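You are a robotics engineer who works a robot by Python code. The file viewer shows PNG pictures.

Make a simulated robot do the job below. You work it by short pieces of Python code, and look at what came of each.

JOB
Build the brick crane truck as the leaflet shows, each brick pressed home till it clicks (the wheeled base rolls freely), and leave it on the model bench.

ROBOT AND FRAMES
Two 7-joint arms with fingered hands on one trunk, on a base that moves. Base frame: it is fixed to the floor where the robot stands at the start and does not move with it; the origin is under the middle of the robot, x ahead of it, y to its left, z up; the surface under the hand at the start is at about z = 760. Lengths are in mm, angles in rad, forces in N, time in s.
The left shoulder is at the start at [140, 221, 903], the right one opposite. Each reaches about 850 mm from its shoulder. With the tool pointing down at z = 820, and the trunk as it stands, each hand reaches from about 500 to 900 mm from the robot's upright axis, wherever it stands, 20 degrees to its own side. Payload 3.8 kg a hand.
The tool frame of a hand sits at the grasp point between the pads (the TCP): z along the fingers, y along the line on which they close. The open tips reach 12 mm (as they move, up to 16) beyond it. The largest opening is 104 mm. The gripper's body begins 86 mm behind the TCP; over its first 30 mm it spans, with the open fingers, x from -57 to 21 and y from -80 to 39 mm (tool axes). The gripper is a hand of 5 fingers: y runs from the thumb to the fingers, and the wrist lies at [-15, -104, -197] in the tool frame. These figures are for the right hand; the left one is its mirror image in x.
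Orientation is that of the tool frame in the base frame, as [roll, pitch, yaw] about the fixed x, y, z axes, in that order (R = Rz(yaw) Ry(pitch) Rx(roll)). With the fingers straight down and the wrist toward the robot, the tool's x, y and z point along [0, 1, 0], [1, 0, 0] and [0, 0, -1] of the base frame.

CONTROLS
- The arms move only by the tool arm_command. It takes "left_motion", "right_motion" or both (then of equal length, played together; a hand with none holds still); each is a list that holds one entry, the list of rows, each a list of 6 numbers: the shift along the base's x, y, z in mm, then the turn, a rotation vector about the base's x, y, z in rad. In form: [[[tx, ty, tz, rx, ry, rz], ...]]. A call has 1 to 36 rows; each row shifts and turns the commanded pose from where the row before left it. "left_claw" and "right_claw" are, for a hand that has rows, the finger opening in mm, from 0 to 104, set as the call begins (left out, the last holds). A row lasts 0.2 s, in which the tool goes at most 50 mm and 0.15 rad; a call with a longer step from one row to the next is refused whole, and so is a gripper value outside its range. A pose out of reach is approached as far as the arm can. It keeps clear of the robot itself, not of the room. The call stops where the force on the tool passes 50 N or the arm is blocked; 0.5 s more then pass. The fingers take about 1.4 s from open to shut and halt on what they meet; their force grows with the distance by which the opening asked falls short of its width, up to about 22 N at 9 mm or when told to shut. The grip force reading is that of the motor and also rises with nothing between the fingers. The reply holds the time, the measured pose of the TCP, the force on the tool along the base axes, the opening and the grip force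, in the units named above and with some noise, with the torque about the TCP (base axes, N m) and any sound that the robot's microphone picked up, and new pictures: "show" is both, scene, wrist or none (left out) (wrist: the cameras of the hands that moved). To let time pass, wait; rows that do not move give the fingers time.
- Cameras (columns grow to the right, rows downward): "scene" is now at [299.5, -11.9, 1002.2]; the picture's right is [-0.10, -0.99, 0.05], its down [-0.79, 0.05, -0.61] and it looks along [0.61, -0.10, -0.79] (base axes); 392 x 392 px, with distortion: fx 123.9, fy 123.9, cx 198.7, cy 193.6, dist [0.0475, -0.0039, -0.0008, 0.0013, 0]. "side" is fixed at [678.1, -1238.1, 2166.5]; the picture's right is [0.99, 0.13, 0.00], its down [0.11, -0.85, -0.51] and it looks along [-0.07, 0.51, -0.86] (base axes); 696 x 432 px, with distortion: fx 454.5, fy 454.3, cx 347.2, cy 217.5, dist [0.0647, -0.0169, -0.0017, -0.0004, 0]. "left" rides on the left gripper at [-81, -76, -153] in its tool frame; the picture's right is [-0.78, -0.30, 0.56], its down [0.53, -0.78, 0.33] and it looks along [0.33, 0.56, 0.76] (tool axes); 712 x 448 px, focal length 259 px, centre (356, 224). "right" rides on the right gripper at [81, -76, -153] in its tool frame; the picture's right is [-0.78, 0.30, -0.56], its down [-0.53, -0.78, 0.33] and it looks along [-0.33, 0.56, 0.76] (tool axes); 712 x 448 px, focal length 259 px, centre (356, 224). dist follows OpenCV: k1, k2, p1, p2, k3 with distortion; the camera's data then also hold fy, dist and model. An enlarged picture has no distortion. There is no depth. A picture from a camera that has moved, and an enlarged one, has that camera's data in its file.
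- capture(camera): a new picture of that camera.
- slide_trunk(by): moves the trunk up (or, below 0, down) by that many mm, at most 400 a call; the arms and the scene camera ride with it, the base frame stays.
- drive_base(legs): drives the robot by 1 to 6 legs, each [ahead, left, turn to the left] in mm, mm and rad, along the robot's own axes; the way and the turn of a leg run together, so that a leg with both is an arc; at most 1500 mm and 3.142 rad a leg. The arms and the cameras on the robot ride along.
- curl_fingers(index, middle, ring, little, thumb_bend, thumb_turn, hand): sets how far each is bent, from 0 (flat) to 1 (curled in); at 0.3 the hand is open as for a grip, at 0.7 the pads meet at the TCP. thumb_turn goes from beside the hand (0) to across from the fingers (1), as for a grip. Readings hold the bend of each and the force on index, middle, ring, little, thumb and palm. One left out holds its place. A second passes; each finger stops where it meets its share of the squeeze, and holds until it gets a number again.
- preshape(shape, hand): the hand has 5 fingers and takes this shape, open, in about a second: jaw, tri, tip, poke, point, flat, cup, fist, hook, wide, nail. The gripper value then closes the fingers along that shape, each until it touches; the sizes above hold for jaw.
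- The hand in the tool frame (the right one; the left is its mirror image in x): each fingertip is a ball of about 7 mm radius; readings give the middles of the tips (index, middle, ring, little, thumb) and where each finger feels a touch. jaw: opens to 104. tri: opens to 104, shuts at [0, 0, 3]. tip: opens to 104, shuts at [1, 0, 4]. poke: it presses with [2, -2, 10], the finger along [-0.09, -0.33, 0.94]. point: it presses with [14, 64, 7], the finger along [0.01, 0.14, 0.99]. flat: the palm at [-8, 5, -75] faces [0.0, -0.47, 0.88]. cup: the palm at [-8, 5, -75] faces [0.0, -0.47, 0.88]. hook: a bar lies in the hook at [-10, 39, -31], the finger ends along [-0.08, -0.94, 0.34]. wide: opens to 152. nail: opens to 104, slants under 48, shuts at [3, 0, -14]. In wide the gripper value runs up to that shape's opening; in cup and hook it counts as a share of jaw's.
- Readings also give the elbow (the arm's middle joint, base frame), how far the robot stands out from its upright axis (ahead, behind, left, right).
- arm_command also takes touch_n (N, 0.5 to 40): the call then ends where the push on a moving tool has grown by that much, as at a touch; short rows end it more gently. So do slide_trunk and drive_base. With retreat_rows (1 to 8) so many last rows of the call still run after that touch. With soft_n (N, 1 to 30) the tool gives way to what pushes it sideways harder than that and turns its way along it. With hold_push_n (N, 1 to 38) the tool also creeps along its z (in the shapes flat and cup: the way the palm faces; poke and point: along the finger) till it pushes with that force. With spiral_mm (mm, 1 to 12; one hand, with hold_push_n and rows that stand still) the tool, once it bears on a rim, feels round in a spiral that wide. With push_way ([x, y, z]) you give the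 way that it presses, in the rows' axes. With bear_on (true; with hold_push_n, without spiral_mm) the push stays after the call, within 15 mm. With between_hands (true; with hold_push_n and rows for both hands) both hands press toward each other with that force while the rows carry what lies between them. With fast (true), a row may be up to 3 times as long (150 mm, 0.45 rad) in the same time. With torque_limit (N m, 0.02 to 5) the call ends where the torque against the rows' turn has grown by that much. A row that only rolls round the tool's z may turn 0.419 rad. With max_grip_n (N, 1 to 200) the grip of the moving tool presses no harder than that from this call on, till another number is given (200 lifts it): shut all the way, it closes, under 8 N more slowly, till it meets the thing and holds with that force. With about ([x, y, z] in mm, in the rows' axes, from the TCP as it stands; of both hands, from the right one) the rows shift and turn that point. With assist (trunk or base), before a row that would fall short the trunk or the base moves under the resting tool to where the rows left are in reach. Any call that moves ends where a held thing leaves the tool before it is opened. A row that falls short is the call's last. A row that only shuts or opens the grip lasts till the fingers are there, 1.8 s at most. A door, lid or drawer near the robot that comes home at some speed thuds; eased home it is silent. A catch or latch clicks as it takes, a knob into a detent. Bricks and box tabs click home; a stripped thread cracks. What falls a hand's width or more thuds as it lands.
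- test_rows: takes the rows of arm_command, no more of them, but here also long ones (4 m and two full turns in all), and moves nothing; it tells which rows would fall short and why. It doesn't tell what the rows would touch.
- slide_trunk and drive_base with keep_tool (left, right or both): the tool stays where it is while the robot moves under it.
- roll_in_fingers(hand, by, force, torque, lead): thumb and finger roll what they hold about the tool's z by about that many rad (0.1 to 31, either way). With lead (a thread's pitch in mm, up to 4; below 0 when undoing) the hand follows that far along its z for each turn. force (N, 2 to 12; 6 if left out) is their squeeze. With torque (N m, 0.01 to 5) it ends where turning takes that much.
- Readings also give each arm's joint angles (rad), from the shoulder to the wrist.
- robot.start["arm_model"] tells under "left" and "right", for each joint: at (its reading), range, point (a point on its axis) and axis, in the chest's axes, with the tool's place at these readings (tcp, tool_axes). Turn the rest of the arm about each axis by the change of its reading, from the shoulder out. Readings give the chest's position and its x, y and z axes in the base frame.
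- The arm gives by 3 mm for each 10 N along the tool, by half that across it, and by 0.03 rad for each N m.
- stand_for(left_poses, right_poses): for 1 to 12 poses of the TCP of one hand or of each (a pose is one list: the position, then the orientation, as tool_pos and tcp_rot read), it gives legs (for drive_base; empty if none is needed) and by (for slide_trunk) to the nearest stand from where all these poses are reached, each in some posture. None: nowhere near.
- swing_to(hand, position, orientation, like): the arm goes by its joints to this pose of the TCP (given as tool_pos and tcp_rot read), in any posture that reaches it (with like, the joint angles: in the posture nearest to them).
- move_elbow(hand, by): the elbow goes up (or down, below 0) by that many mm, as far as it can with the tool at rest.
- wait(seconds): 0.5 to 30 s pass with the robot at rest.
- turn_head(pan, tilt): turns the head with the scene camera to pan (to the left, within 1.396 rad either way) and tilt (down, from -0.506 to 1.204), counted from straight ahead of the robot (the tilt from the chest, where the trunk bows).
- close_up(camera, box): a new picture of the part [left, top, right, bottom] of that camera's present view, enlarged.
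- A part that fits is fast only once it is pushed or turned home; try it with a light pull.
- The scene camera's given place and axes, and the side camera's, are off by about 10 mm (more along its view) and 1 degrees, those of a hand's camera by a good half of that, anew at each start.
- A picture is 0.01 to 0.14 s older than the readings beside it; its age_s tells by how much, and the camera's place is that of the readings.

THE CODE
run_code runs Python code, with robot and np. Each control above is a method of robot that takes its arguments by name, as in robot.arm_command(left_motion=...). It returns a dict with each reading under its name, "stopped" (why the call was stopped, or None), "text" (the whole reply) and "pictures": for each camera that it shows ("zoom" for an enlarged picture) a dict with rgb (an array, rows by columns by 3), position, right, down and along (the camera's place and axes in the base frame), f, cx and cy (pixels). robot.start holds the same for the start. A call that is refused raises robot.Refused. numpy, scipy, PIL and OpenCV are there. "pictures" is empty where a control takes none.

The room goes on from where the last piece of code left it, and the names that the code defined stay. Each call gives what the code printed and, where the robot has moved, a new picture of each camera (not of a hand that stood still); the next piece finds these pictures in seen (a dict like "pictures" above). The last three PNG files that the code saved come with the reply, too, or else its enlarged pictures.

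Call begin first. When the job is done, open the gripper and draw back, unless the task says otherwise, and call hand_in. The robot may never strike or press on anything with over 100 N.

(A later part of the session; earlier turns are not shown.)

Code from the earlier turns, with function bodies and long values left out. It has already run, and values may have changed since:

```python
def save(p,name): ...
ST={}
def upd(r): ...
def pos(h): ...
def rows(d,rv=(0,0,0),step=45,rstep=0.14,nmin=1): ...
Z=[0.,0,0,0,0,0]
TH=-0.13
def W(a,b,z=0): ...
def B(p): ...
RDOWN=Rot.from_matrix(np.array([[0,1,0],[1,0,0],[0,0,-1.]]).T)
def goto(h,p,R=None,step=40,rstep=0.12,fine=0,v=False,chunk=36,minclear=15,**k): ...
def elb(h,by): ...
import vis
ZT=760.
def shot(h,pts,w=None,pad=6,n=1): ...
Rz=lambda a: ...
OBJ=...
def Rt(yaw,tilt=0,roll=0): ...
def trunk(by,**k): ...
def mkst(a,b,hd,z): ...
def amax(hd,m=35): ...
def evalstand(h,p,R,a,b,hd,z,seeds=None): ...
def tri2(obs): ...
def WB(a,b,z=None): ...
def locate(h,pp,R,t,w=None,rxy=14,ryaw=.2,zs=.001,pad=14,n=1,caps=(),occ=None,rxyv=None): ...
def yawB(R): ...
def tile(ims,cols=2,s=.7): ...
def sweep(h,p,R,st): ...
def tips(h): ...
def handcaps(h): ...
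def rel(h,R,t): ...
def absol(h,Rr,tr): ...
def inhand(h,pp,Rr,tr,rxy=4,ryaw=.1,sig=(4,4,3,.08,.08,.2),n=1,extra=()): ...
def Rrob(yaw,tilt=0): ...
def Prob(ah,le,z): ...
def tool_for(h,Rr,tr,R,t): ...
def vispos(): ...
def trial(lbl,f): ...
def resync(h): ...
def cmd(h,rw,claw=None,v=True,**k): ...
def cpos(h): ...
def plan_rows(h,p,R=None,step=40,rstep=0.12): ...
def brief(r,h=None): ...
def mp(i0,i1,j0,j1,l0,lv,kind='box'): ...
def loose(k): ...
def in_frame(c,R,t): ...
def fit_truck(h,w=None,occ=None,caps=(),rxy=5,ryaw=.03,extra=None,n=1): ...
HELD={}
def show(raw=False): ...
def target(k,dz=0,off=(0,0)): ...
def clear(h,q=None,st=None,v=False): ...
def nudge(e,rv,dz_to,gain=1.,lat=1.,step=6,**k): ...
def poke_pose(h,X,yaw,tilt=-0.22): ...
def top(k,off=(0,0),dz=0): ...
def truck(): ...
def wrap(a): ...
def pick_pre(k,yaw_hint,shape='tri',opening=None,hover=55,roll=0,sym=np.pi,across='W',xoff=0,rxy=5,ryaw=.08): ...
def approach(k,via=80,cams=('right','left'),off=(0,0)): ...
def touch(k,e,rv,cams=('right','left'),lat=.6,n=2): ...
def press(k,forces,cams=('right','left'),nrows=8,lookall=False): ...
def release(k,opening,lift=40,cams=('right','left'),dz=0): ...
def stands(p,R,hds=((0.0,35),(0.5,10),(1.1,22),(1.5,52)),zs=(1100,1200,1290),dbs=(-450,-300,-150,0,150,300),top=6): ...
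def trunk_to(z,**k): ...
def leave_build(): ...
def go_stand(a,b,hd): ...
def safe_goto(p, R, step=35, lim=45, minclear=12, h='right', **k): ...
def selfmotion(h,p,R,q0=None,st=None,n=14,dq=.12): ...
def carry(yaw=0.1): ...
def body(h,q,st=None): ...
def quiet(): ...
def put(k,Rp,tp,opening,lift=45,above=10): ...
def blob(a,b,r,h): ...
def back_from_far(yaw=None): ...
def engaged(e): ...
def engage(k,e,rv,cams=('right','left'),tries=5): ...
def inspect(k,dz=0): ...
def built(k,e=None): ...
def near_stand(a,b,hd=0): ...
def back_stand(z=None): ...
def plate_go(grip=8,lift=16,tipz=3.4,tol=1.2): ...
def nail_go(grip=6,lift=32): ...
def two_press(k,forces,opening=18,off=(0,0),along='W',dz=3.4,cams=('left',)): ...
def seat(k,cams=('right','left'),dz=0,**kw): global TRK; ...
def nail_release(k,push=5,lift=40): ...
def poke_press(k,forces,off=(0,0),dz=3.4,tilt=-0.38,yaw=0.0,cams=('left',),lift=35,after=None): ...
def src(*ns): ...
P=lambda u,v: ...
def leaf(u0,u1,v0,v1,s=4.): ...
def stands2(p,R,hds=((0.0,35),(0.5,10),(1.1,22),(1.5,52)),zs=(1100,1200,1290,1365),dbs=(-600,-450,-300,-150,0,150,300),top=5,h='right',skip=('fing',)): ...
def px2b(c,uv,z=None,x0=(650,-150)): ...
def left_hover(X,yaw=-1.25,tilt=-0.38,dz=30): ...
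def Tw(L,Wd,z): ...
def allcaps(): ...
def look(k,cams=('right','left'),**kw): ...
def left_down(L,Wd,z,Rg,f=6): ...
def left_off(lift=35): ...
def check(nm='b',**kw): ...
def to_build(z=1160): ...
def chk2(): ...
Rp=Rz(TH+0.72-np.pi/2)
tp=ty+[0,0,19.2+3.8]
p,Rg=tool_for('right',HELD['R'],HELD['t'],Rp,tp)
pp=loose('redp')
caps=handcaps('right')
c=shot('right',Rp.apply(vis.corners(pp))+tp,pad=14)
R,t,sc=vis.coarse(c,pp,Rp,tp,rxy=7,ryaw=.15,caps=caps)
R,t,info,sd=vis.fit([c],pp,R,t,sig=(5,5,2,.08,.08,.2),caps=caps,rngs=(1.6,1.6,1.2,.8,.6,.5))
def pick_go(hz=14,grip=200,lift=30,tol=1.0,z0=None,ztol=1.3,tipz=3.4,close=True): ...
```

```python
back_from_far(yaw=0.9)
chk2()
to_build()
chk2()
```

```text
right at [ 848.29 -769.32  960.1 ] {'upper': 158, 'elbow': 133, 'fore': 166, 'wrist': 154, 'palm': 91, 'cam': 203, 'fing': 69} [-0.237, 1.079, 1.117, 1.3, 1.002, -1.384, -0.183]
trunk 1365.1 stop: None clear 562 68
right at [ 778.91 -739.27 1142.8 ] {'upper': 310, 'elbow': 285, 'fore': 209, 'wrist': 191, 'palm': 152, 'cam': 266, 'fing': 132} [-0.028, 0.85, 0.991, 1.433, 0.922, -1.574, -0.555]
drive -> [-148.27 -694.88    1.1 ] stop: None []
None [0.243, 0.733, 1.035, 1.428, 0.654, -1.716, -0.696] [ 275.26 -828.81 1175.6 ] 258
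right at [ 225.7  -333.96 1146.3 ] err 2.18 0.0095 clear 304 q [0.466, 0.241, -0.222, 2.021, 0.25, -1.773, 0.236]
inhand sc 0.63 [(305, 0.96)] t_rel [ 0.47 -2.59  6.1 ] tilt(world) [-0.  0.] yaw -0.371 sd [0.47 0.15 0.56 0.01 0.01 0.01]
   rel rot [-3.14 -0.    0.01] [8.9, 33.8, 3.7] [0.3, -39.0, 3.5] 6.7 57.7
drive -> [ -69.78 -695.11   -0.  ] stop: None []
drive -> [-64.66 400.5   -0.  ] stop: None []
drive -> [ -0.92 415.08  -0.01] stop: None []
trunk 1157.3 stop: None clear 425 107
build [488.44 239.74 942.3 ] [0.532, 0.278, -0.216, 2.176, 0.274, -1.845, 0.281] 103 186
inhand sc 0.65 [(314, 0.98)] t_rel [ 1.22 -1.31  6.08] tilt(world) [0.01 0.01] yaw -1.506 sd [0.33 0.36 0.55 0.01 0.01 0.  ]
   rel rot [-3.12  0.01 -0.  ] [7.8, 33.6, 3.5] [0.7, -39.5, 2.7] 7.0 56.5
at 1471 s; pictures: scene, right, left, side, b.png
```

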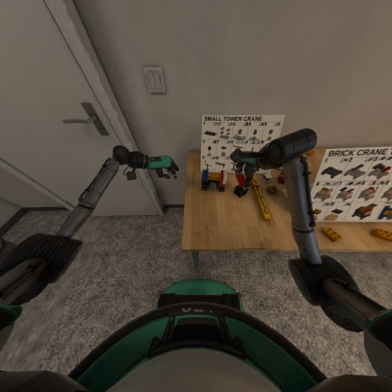

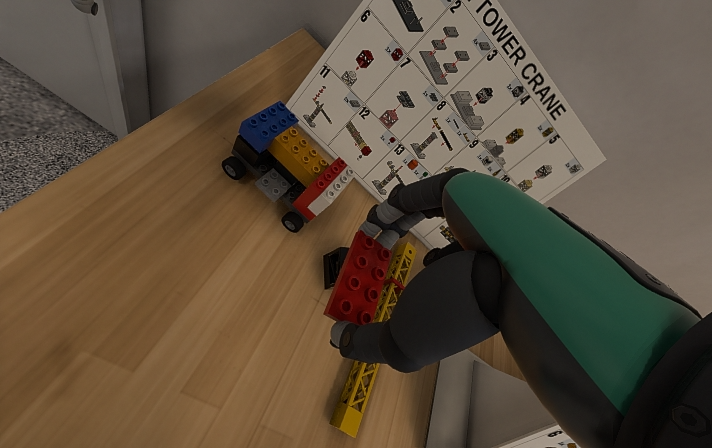

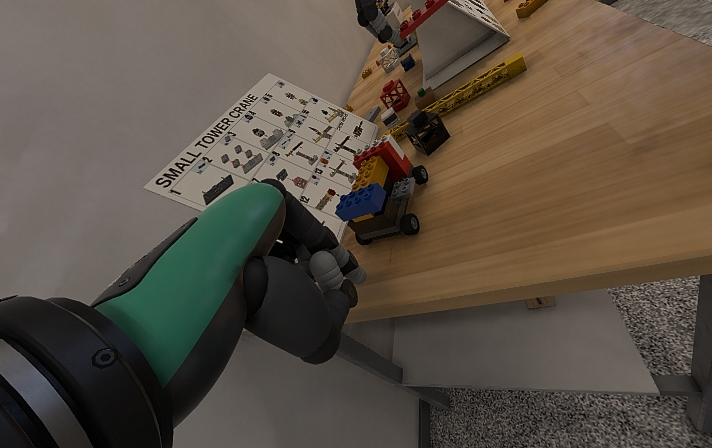

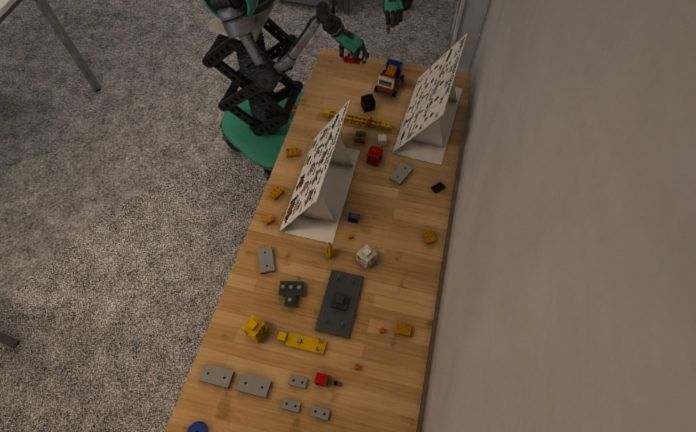

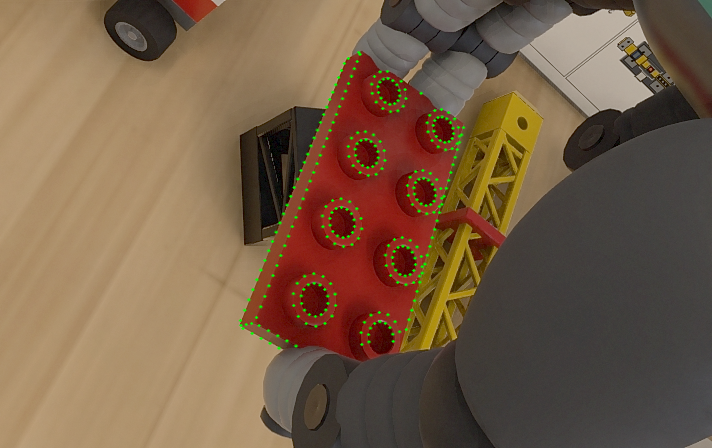

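```python
BIAS=np.array([-0.0,0.0,0.45])
e,rv=approach('redp',via=50)
e,rv=engage('redp',e,rv);show()
```

```text
err L,W,z [-0.23 -0.   25.59] rot [-0.013, 0.01, 0.018] | truck [627.9  326.29 793.13] [('r', 0.7, 0.81), ('l', 0.62, 0.61)] piece 0.6 [(304, 0.97), (284, 0.87)] sd [0.08 0.07 0.07]
err L,W,z [ 0.23  0.43 13.56] rot [0.006, -0.007, 0.006] | truck [626.67 326.82 792.05] [('r', 0.73, 0.84), ('l', 0.54, 0.63)] piece 0.63 [(304, 0.97), (282, 0.88)] sd [0.08 0.08 0.07]
err L,W,z [-0.23  0.17  9.04] rot [-0.002, 0.0, -0.002] | truck [627.76 325.89 793.64] [('r', 0.68, 0.84), ('l', 0.65, 0.66)] piece 0.57 [(299, 0.97), (278, 0.88)] sd [0.08 0.08 0.07]
touch F [1.0, 0.4, 0.2] stopped []
err L,W,z [-0.09 -0.    4.02] rot [-0.002, 0.0, 0.001] | truck [627.5  325.47 792.81] [('r', 0.7, 0.83), ('l', 0.65, 0.66)] piece 0.64 [(299, 0.97), (280, 0.88)] sd [0.08 0.08 0.07]
at 1479 s; pictures: scene, right, side, a.png, b.png
```

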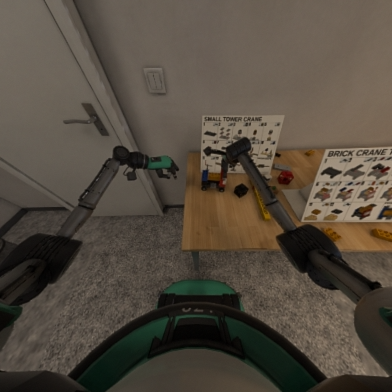

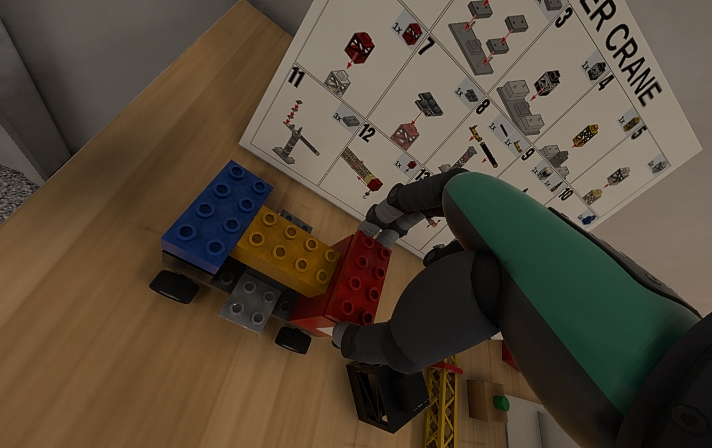

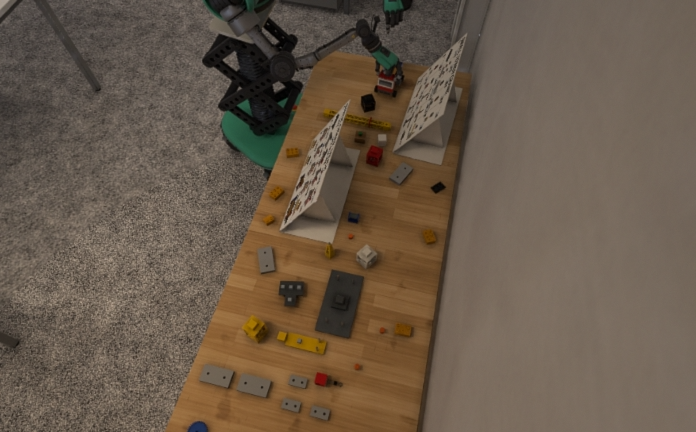

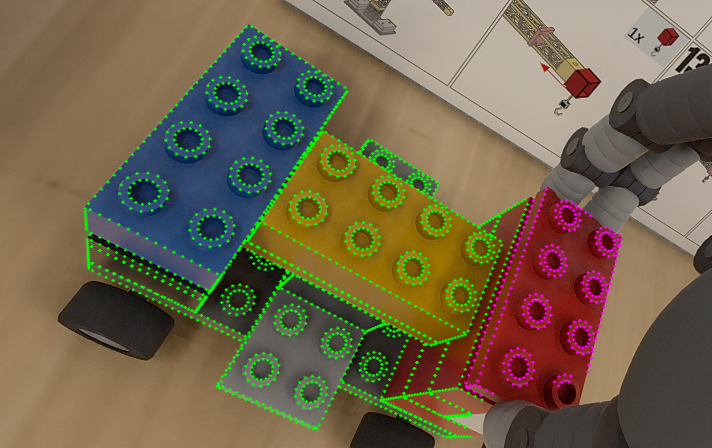

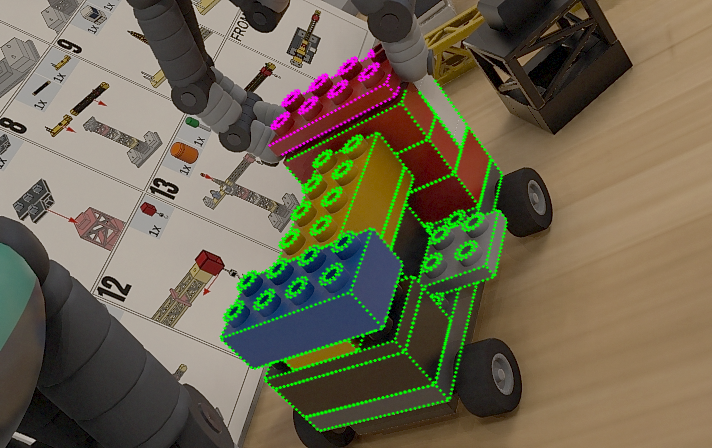

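```python
ok,e,rv=press('redp',(6,),lookall=True)
e,rv=release('redp',82,lift=45,dz=3.3)
Rl=left_hover(Tw(-48,0,51.6+7.5),dz=30)
left_down(-48,0,51.6,Rl,f=6)
e,rv=seat('redp',dz=3.3,rxy=6);show()
```

```text
right t 1480.7 B [624.7  280.55 857.8 ] F [0.0, -0.1, 5.2] M [-0.03, -0.06, 0.0] open 56.1 ff [7.4, 7.1, 0.0, 0.1, 14.0, 0.0] stop: 
err L,W,z [-0.12 -0.03  3.81] rot [-0.004, 0.003, 0.0] | truck [628.15 326.18 792.12] [('r', 0.7, 0.85), ('l', 0.66, 0.67)] piece 0.64 [(290, 0.98), (272, 0.89)] sd [0.08 0.08 0.07]
right t 1486.5 B [623.62 279.6  902.8 ] F [0.0, 0.1, -0.9] M [0.01, 0.02, -0.02] open 82.3 ff [0.0, 0.0, 0.1, 0.0, 0.0, 0.0] stop: 
err L,W,z [-0.1  -0.03  3.81] rot [-0.004, 0.002, 0.0] | truck [627.87 326.06 792.8 ] [('r', 0.74, 0.82), ('l', 0.68, 0.66)] piece 0.74 [(366, 0.99), (340, 0.89)] sd [0.06 0.06 0.06]
left at [635.8  373.88 883.7 ] err 1.38 0.0113 clear 106 q [1.023, 0.155, -0.579, 1.049, 1.33, -1.098, -0.955]
truck by left [628.58 327.72 792.09] 0.54 [(1973, 0.67)] move [ -0.81  -0.28 -17.1 ]
left tip off [ -0.23   3.48 -13.45] 0.51 [(1877, 0.64)]
left t 1497.2 B [633.92 377.46 849.8 ] F [1.6, -1.2, 5.5] M [-0.02, 0.01, 0.03] open 0.0 ff [6.3, 0.0, 0.1, 0.1, 0.0, 0.1] stop: 
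tip in truck [-48.6  -1.3  53.8] [628.08 328.4  793.14] [(1750, 0.63)]
err L,W,z [0.   0.03 3.65] rot [-0.002, -0.002, 0.0] | truck [628.44 326.93 792.81] [('r', 0.71, 0.82), ('l', 0.71, 0.67)] piece 0.72 [(367, 0.99), (343, 0.96)] sd [0.07 0.06 0.07]
at 1497 s; pictures: scene, right, left, side, a.png, b.png
```

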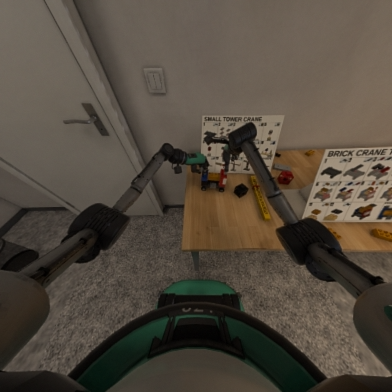

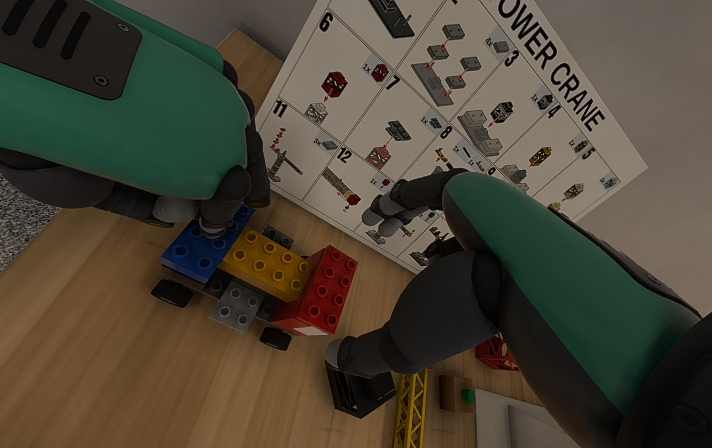

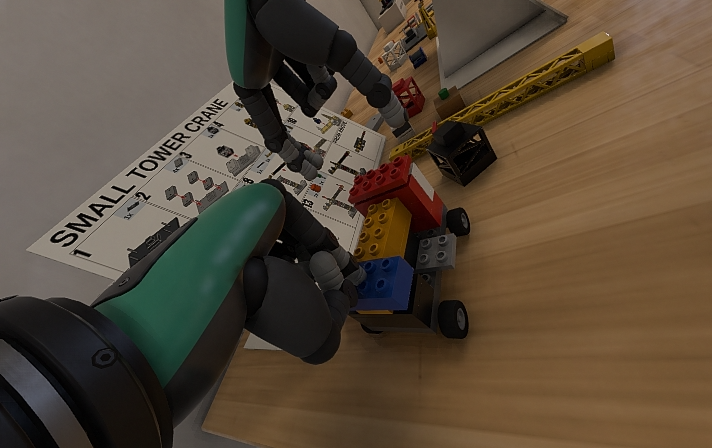

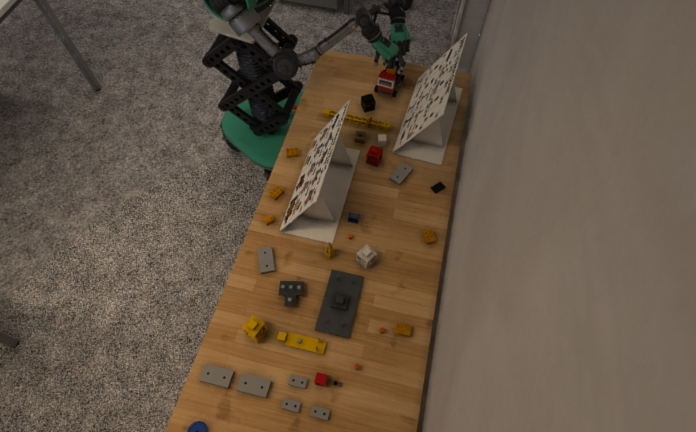

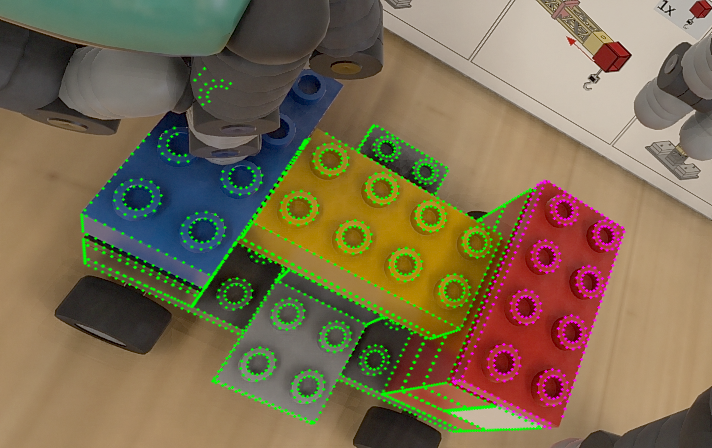

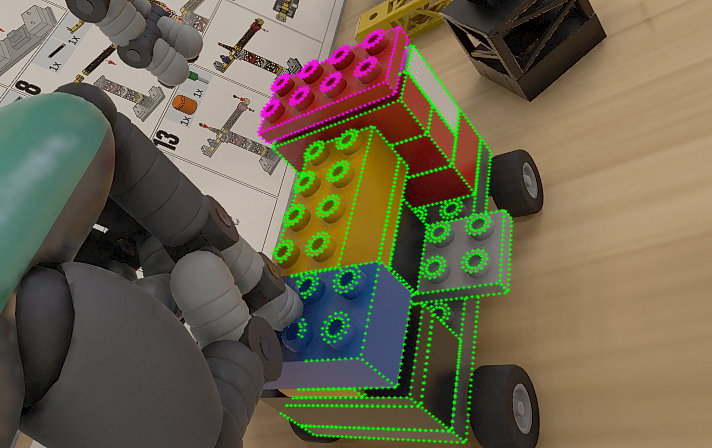

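```python
ok=poke_press('redp',(10,20,26,32),off=(0,0),dz=3.6,yaw=0.15)
print(ok,ST['left_wrist_force'])
e,rv=seat('redp',dz=0.5 if ok else 2,rxy=6);show()
```

```text
right t 1506.7 B [625.26 277.09 870.7 ] F [-0.6, 0.7, 9.7] M [0.06, -0.04, 0.0] open 0.0 ff [9.3, 0.1, 0.0, 0.1, 0.0, 0.1] stop: 
  tip in truck [-1.0, 4.8, 10.6] [2.2, 1.2, 4.4]
right t 1508.8 B [623.43 277.96 869.5 ] F [-1.0, 0.2, 18.7] M [0.05, -0.14, 0.01] open 0.0 ff [20.1, 0.0, 0.0, 0.1, 0.1, 0.0] stop: 
  tip in truck [-1.7, 3.0, 9.4] [2.2, 1.2, 4.4]
right t 1510.5 B [623.81 278.11 868.5 ] F [-1.4, 0.4, 25.1] M [0.05, -0.18, 0.04] open 0.0 ff [25.7, 0.0, 0.0, 0.1, 0.0, 0.1] stop: 
  tip in truck [-1.8, 2.5, 10.0] [2.4, 1.1, 2.7]
right t 1512.6 B [623.08 278.32 868.  ] F [-5.6, 0.7, 32.6] M [0.13, -0.25, 0.02] open 0.0 ff [32.1, 0.0, 0.0, 0.1, 0.0, 0.0] stop: 
  tip in truck [-1.9, 2.7, 9.9] [2.1, 2.0, 2.7]
False [-0.5, 0.0, 6.1]
err L,W,z [0.14 0.2  0.98] rot [0.001, -0.054, -0.0] | truck [627.4  322.59 792.36] [('r', 0.66, 0.72), ('l', 0.64, 0.68)] piece 0.2 [(323, 0.93), (312, 0.94)] sd [0.08 0.09 0.07]
at 1517 s; pictures: scene, right, side, a.png, b.png
```

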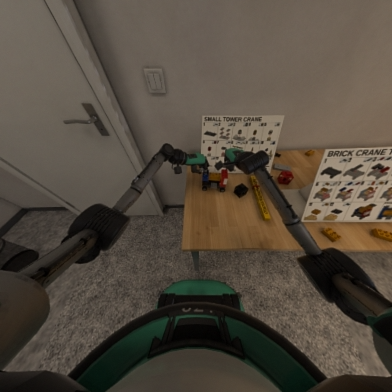

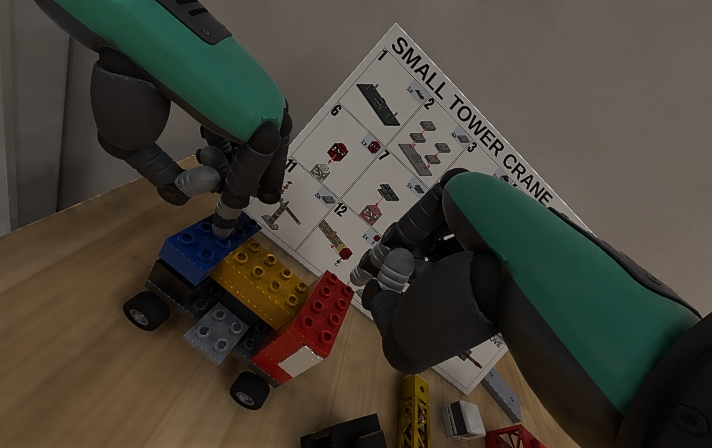

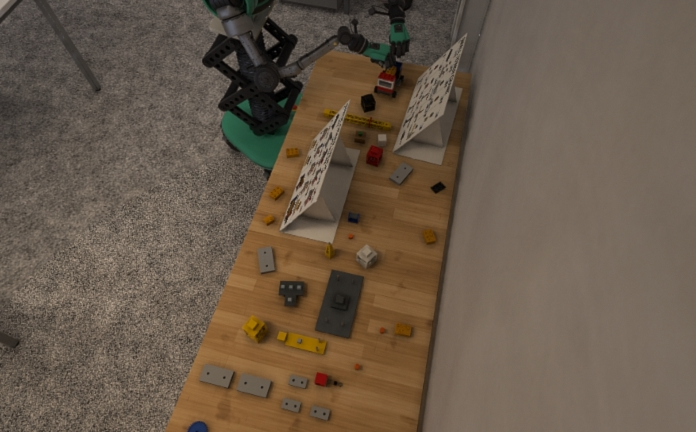

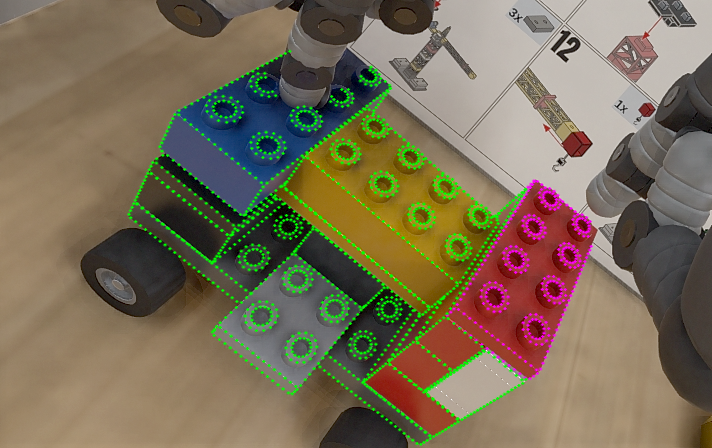

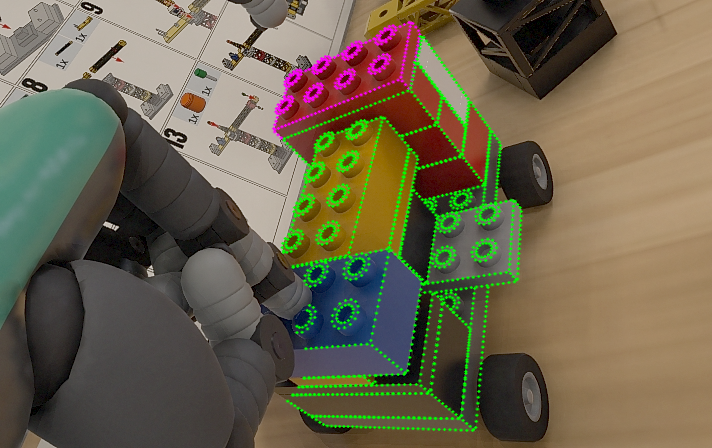

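```python
ok=poke_press('redp',(12,20,26,32),off=(8,-8),dz=4.4,yaw=0.15)
print(ok,ST['left_wrist_force'])
e,rv=seat('redp',dz=0.5 if ok else 1,rxy=6);show()
```

```text
right t 1524.3 B [614.2  265.97 866.5 ] F [-0.6, 0.9, 11.6] M [0.03, -0.04, -0.04] open 0.0 ff [11.5, 0.0, 0.0, 0.0, 0.0, 0.0] stop: 
  tip in truck [7.9, -6.1, 6.9] [1.7, -0.5, 3.2]
right t 1526.2 B [612.79 266.79 866.2 ] F [-1.2, -2.0, 19.6] M [0.05, -0.02, 0.02] open 0.0 ff [19.9, 0.0, 0.0, 0.0, 0.1, 0.1] stop: 
  tip in truck [6.9, -6.8, 7.5] [1.9, 0.6, 2.7]
right t 1528.1 B [613.17 266.94 866.  ] F [-0.4, -1.2, 26.0] M [0.04, -0.07, -0.02] open 0.0 ff [26.1, 0.0, 0.0, 0.0, 0.0, 0.0] stop: 
  tip in truck [6.8, -6.9, 6.5] [1.9, -0.1, 3.2]
right t 1529.9 B [612.73 267.19 865.7 ] F [-0.4, -1.1, 32.0] M [0.04, -0.05, -0.02] open 0.0 ff [32.1, 0.1, 0.0, 0.1, 0.1, 0.1] stop: 
  tip in truck [6.3, -6.7, 6.6] [2.0, 0.7, 3.2]
False [-1.8, 0.1, 5.6]
err L,W,z [0.06 0.18 0.42] rot [0.003, 0.014, 0.001] | truck [627.56 323.37 795.25] [('r', 0.47, 0.7), ('l', 0.66, 0.67)] piece 0.32 [(347, 0.95), (343, 0.91)] sd [0.06 0.09 0.07]
at 1533 s; pictures: scene, right, side, a.png, b.png
```

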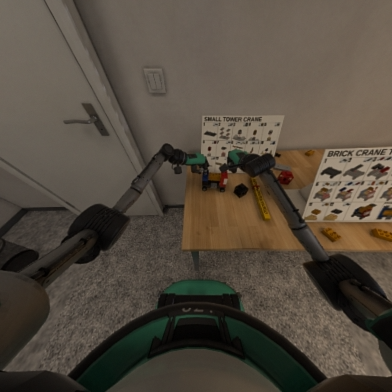

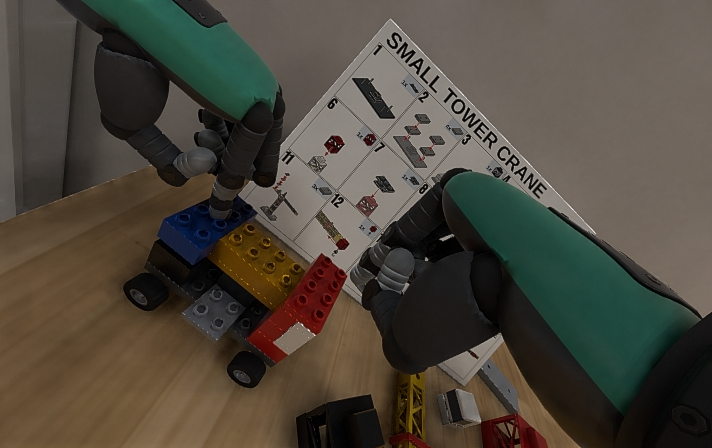

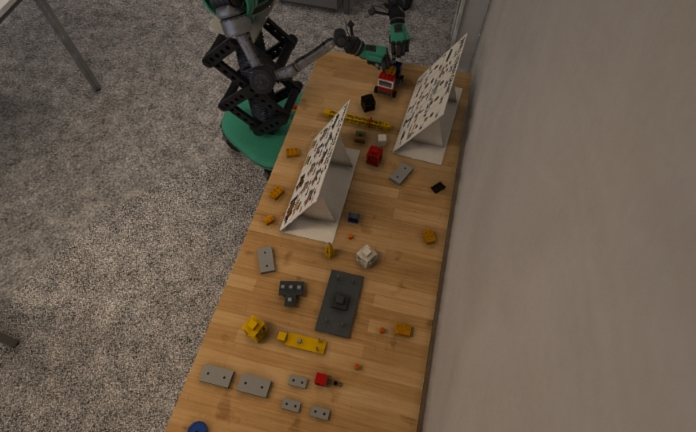

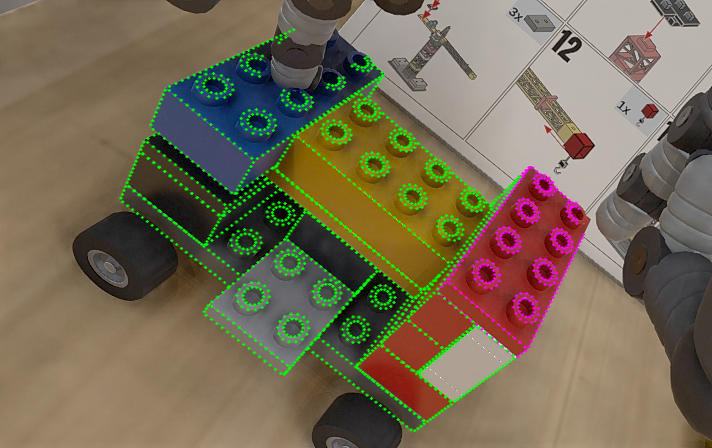

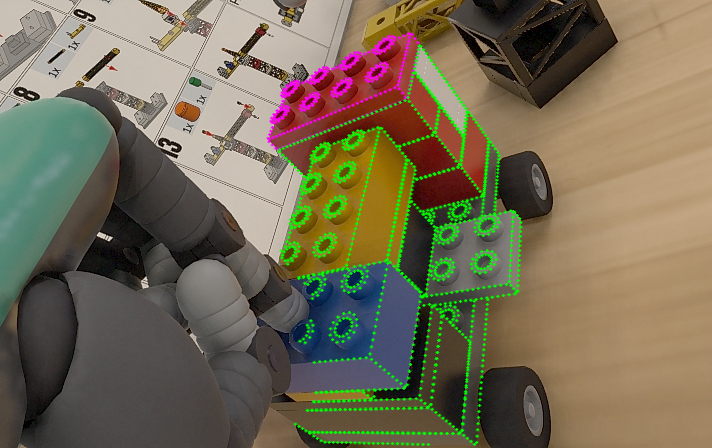

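```python
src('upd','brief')
SOUNDS=[]
_upd=upd
def upd(r):
    for l in r['text'].split('\n'):
        if 'heard' in l: SOUNDS.append((r.get('clock'),l));print('   ## SOUND',r.get('clock'),l)
    return _upd(r)
e,rv=seat('redp',dz=0.5,rxy=6,n=2)
ok=poke_press('redp',(15,26,32,37),off=(0,0),dz=.5,yaw=0.15)
print(ok,ST['left_wrist_force'])
e,rv=seat('redp',dz=0.5,rxy=6,n=2);show(raw=True)
```

```text
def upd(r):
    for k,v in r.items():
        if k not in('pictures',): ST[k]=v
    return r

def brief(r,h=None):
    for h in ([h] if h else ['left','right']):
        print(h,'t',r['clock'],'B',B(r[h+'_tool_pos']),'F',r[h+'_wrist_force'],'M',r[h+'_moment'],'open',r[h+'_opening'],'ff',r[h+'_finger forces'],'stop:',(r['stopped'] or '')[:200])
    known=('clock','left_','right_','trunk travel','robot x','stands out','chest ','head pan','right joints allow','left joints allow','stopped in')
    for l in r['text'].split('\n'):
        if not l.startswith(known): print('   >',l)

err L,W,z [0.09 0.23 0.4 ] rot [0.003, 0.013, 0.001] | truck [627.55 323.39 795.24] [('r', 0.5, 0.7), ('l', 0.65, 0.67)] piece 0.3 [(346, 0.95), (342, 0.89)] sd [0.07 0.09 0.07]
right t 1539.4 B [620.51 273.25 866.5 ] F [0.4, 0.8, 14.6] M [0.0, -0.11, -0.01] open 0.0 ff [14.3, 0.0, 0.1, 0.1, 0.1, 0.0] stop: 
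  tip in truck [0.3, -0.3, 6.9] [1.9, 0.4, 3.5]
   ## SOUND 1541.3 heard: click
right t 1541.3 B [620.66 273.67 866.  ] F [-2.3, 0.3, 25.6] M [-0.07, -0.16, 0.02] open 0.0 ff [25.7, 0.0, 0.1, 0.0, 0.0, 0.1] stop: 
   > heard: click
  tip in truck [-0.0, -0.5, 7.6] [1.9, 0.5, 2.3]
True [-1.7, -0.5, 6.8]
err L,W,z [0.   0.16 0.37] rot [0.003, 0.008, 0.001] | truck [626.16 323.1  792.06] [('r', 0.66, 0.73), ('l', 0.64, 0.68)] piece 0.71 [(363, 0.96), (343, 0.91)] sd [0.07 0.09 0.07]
at 1545 s; pictures: scene, right, side, a.png, b.png, c.png
```

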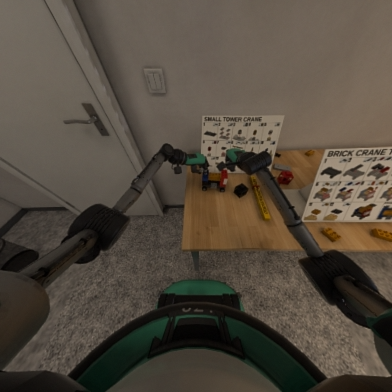

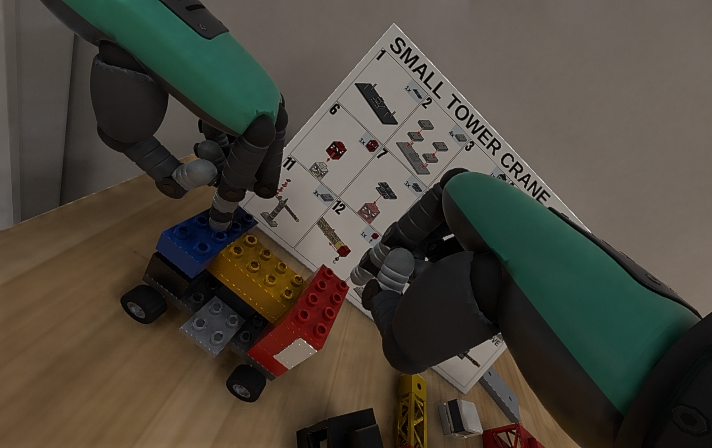

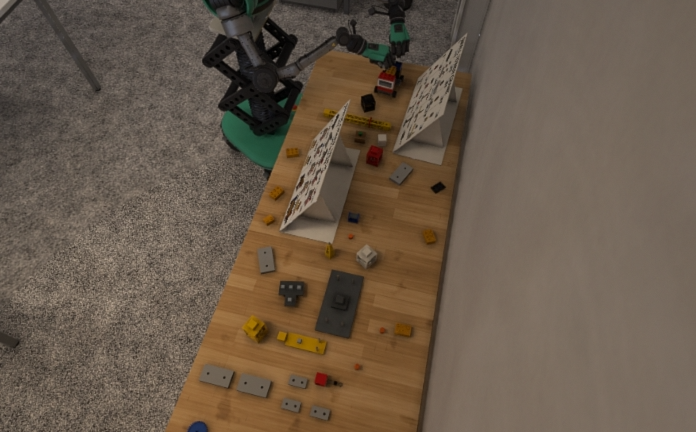

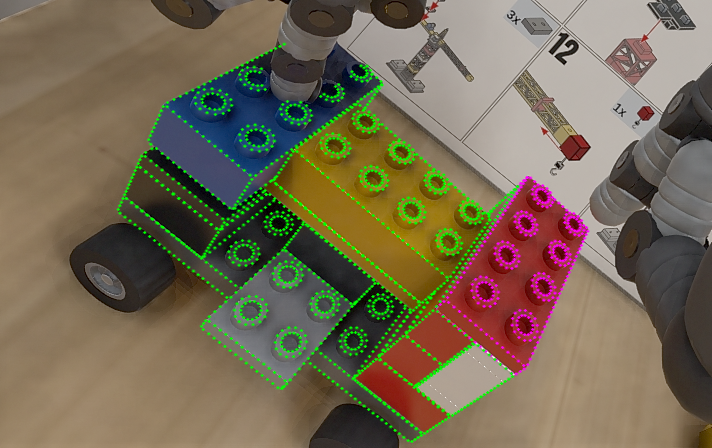

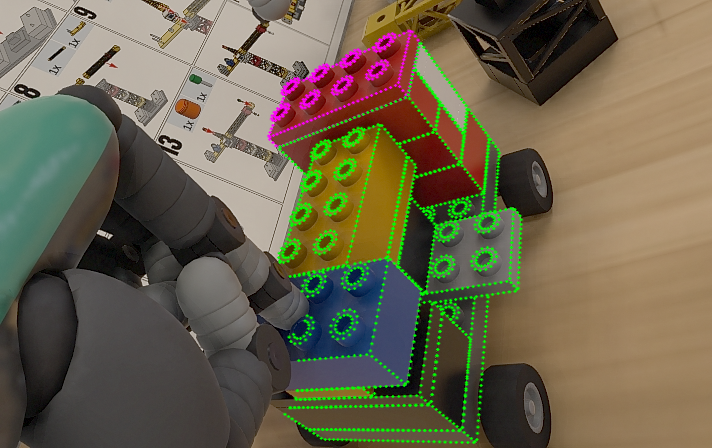

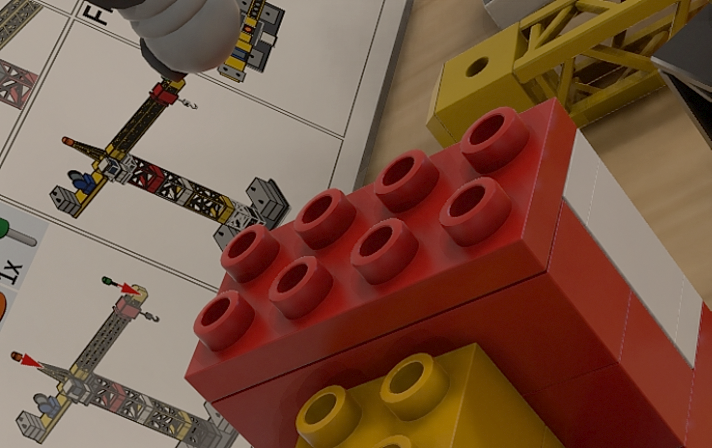

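```python
built('redp',e)
goto('right',pos('right')+W(0,-40,25),Rt(0.1),step=30)
left_off()
upd(robot.preshape(shape='tip',hand='right'));cmd('right',[Z],claw=36,max_grip_n=200,v=False)
leave_build()
def far_go(stand,hand,R,z=1140):
    go_stand(*stand)
    safe_goto(W(hand[0],hand[1],1150),R,lim=45)
    elb('right',70);resync('right')
    trunk_to(z)
    print(B(pos('right')),clear('right',v=True),ST['right_joint angles'])
far_go((50,-880,1.5),(815,-725),Rt(1.2),z=1170)
safe_goto(W(822,-717,870),Rt(1.2),lim=45)
pick_pre('or1',1.2,'tip',opening=34,hover=40,sym=0)
```

```text
trunk 1364.8 stop: None clear 500 274
travel [ 487.75  241.16 1145.3 ] [0.515, 0.442, -0.346, 2.032, 0.419, -1.703, 0.419] [ 165.69   71.79 1145.5 ] [  69.41  883.05 1226.9 ]
drive -> [-59.58 413.26  -0.01] stop: None []
drive -> [ -55.14 -885.02    1.52] stop: None []
drive -> [  44.62 -875.91    1.5 ] stop: None []
right at [ 815.21 -725.34 1149.1 ] {'upper': 327, 'elbow': 302, 'fore': 145, 'wrist': 127, 'palm': 110, 'cam': 208, 'fing': 96} [-0.237, 0.894, 1.286, 1.323, 0.97, -1.593, -0.67]
None [-0.894, 0.997, 1.354, 1.323, 1.454, -1.265, -0.546] [  519.13 -1003.17  1276.3 ] 97
trunk 1167.8 stop: None clear 614 96
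[ 816.7  -725.95  955.2 ] {'upper': 137, 'elbow': 112, 'fore': 144, 'wrist': 126, 'palm': 109, 'cam': 207, 'fing': 96} [-0.349, 0.89, 1.407, 1.351, 1.126, -1.562, -0.663]
right at [ 821.87 -716.91  869.8 ] {'upper': 113, 'elbow': 88, 'fore': 121, 'wrist': 121, 'palm': 104, 'cam': 160, 'fing': 90} [-0.293, 0.81, 1.262, 1.26, 1.1, -1.396, -0.759]
right at [ 825.41 -715.44  820.1 ] err 0.60 0.0085 clear 40 q [-0.091, 0.593, 1.018, 1.529, 0.106, -1.395, 0.695]
or1 [ 823.77 -715.76  760.82] yaw -0.104 0.67 [(71, 0.9)] {'upper': 65, 'elbow': 40, 'fore': 73, 'wrist': 126, 'palm': 126, 'cam': 110, 'fing': 107}
at 1597 s; pictures: scene, right, left, side, a.png
```

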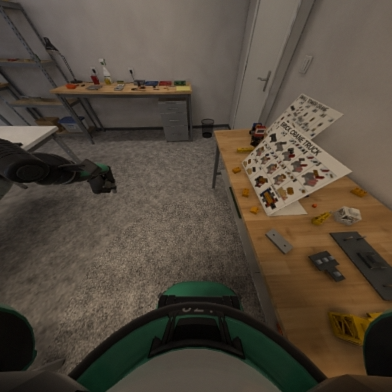

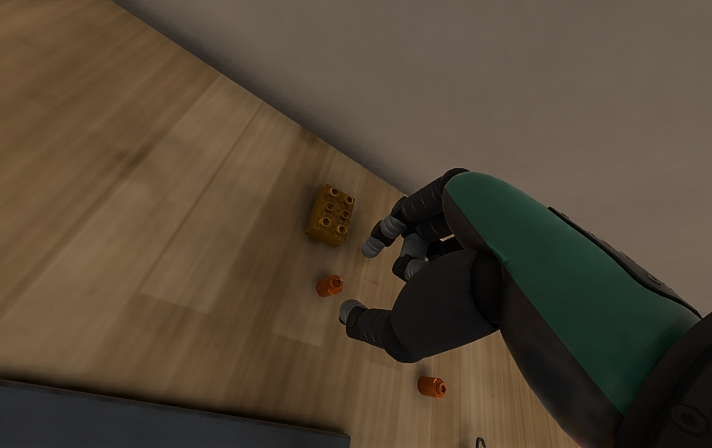

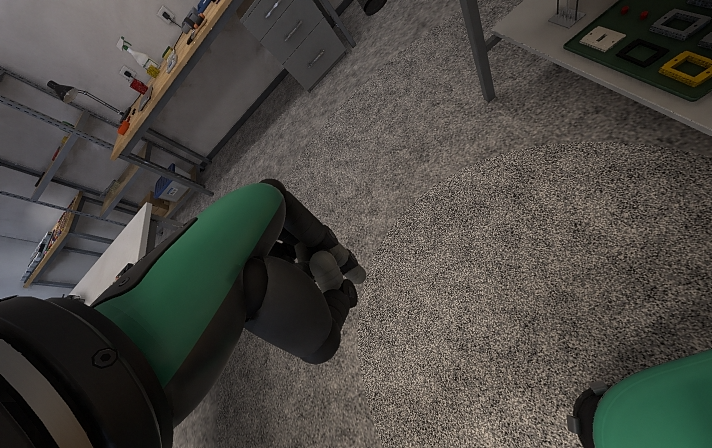

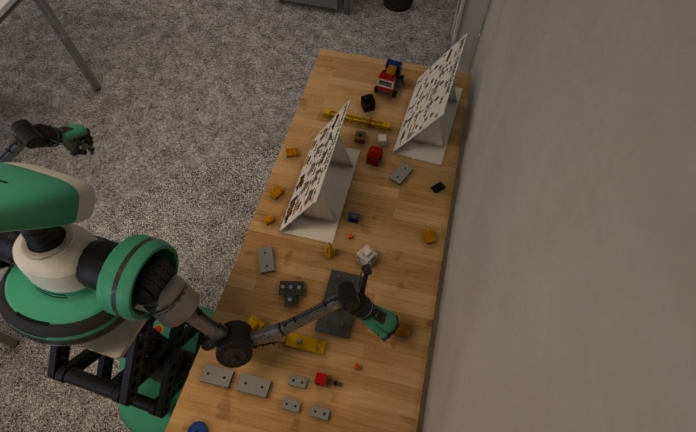

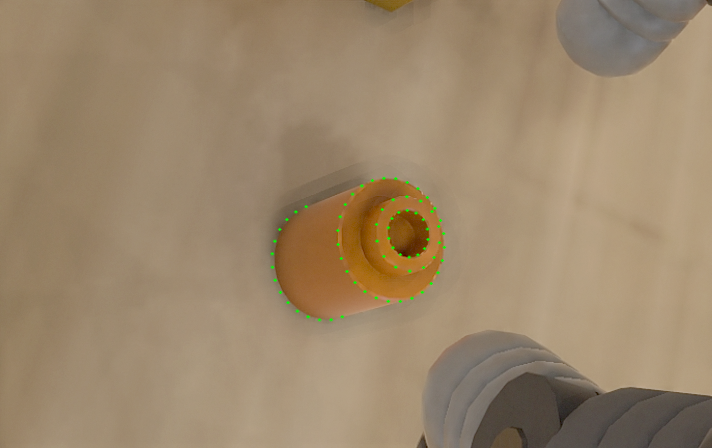

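```python
pp,R,t=OBJ['or1'];OBJ['or1']=(pp,Rz(TH+1.0-np.pi/2),t)
pick_pre('or1',1.0,'tip',opening=32,hover=40,sym=0)
elb('right',70);resync('right')
print(ST['right_fingertips'])
HELD['xoff']=0.5
pick_go(hz=13,grip=12,lift=30,tol=.7,tipz=3.6)
print(ST['right_fingertips'])
```

```text
right at [ 822.54 -714.3   819.4 ] err 2.01 0.0081 clear 88 q [-0.29, 0.714, 1.185, 1.299, 0.997, -1.222, -0.579]
or1 [ 824.   -715.12  760.81] yaw 1.0 0.7 [(71, 0.89)] {'upper': 119, 'elbow': 94, 'fore': 105, 'wrist': 127, 'palm': 106, 'cam': 110, 'fing': 87}
None [-0.747, 0.869, 1.075, 1.299, 1.395, -0.925, -0.445] [ 500.75 -987.62 1046.4 ] 88
[[0.6, 22.7, 4.1], [-8.8, -4.1, -47.1], [-24.4, -7.0, -54.9], [-36.9, -8.4, -60.7], [-0.7, -23.5, 3.0]]
at grasp: off [ 1.19 -0.79  0.31] [(68, 0.76)] 69
at grasp: off [-0.79 -0.6   0.34] [(67, 0.81)] 69
at grasp: off [ 1.62  1.02 -0.37] [(68, 0.85)] 68
at grasp: off [-0.85  0.87  1.52] [(67, 0.82)] 69
at grasp: off [-0.71  1.16 -0.06] [(67, 0.88)] 67
right t 1612.1 B [ 824.76 -715.12  777.5 ] F [-0.5, 0.4, -0.4] M [0.01, 0.02, -0.01] open 14.4 ff [10.5, 0.1, 0.0, 0.0, 10.4, 0.1] stop: 
inhand sc 0.47 [(49, 0.8)] t_rel [ 1.2  -2.8  16.63] tilt(world) [ 0.02 -0.  ] yaw -0.574 sd [1.31 0.46 1.96 0.02 0.02 0.2 ]
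[[2.2, 9.5, 3.3], [-8.3, -2.1, -58.6], [-24.5, -3.7, -64.9], [-37.5, -5.1, -71.3], [1.0, -15.4, 2.1]]
at 1613 s; pictures: scene, right, side, a.png, b.png
```

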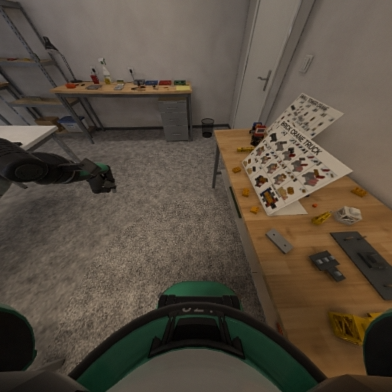

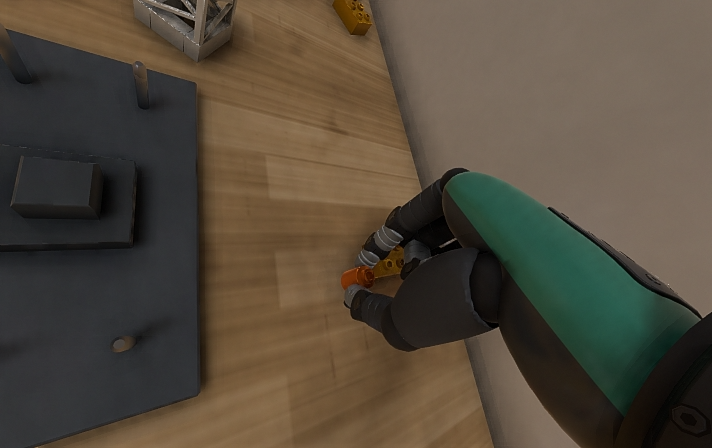

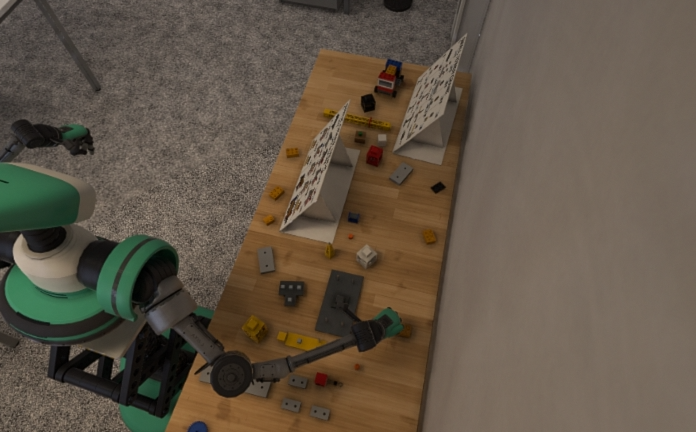

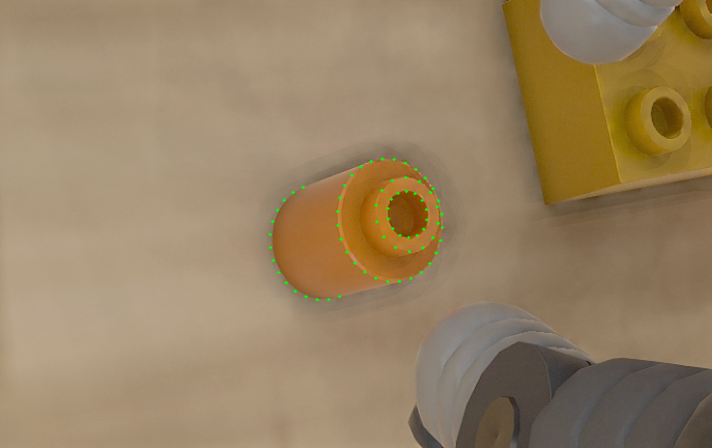

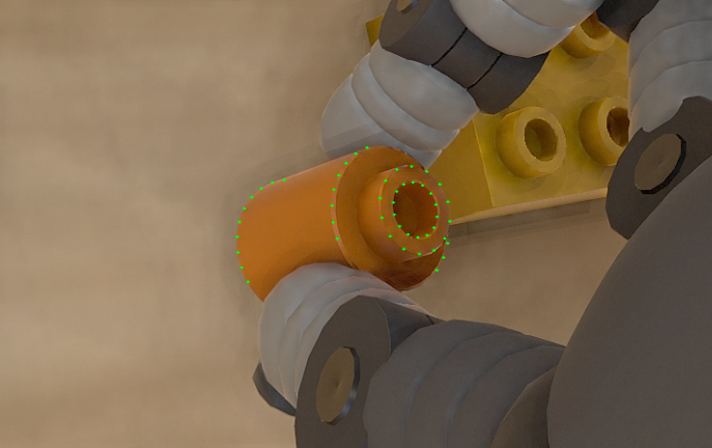

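```python
OBJ['or1'],OBJ['or2']=OBJ['or2'],OBJ['or1'];HELD['k']='or2'
back_from_far()
to_build()
check(sig=(2,2,1.5,.05,.05,.001))
p,Rg=target('or2',45);print('tool yaw',yawB(Rg*RDOWN.inv()))
goto('right',np.r_[p[:2],max(p[2],pos('right')[2])],Rg,step=30,chunk=4)
goto('right',p,Rg,step=25);cmd('right',[Z]*2,v=False)
e,rv=look('or2',rxy=7);show()
```

```text
right at [ 826.04 -714.85  960.6 ] {'upper': 192, 'elbow': 167, 'fore': 153, 'wrist': 135, 'palm': 103, 'cam': 213, 'fing': 85} [-0.836, 0.948, 1.442, 1.396, 1.361, -1.258, -0.337]
trunk 1370.7 stop: None clear 718 86
right at [ 777.63 -686.28 1141.  ] {'upper': 311, 'elbow': 286, 'fore': 202, 'wrist': 184, 'palm': 151, 'cam': 261, 'fing': 133} [-0.321, 0.799, 1.166, 1.578, 0.894, -1.487, -0.283]
drive -> [-147.12 -881.11    1.5 ] stop: None []
None [-0.021, 0.707, 1.175, 1.573, 0.661, -1.635, -0.435] [ 283.68 -891.65 1167.9 ] 219
right at [  57.75 -405.44 1145.9 ] err 2.34 0.0072 clear 320 q [0.426, 0.251, -0.204, 2.047, 0.25, -1.758, 0.227]
drive -> [ -73.84 -876.97    0.02] stop: None []
drive -> [-69.07 398.71   0.  ] stop: None []
drive -> [ -1.71 410.34  -0.  ] stop: None []
trunk 1159.0 stop: None clear 432 104
build [484.58 237.62 934.2 ] [0.483, 0.297, -0.202, 2.197, 0.278, -1.815, 0.278] 102 187
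inhand sc 0.47 [(46, 0.8)] t_rel [-1.83 -1.99 16.72] tilt(world) [0.01 0.01] yaw -1.476 sd [0.76 0.69 1.23 0.02 0.02 0.  ]
tool yaw -0.110460866085341
err L,W,z [ 1.51 -1.54 46.31] rot [-0.049, -0.013, 0.001] | truck [628.02 325.03 792.64] [('r', 0.76, 0.78), ('l', 0.62, 0.53)] piece 0.42 [(47, 0.87), (50, 0.72)] sd [0.37 0.49 0.14]
at 1656 s; pictures: scene, right, left, side, a.png, b.png
```

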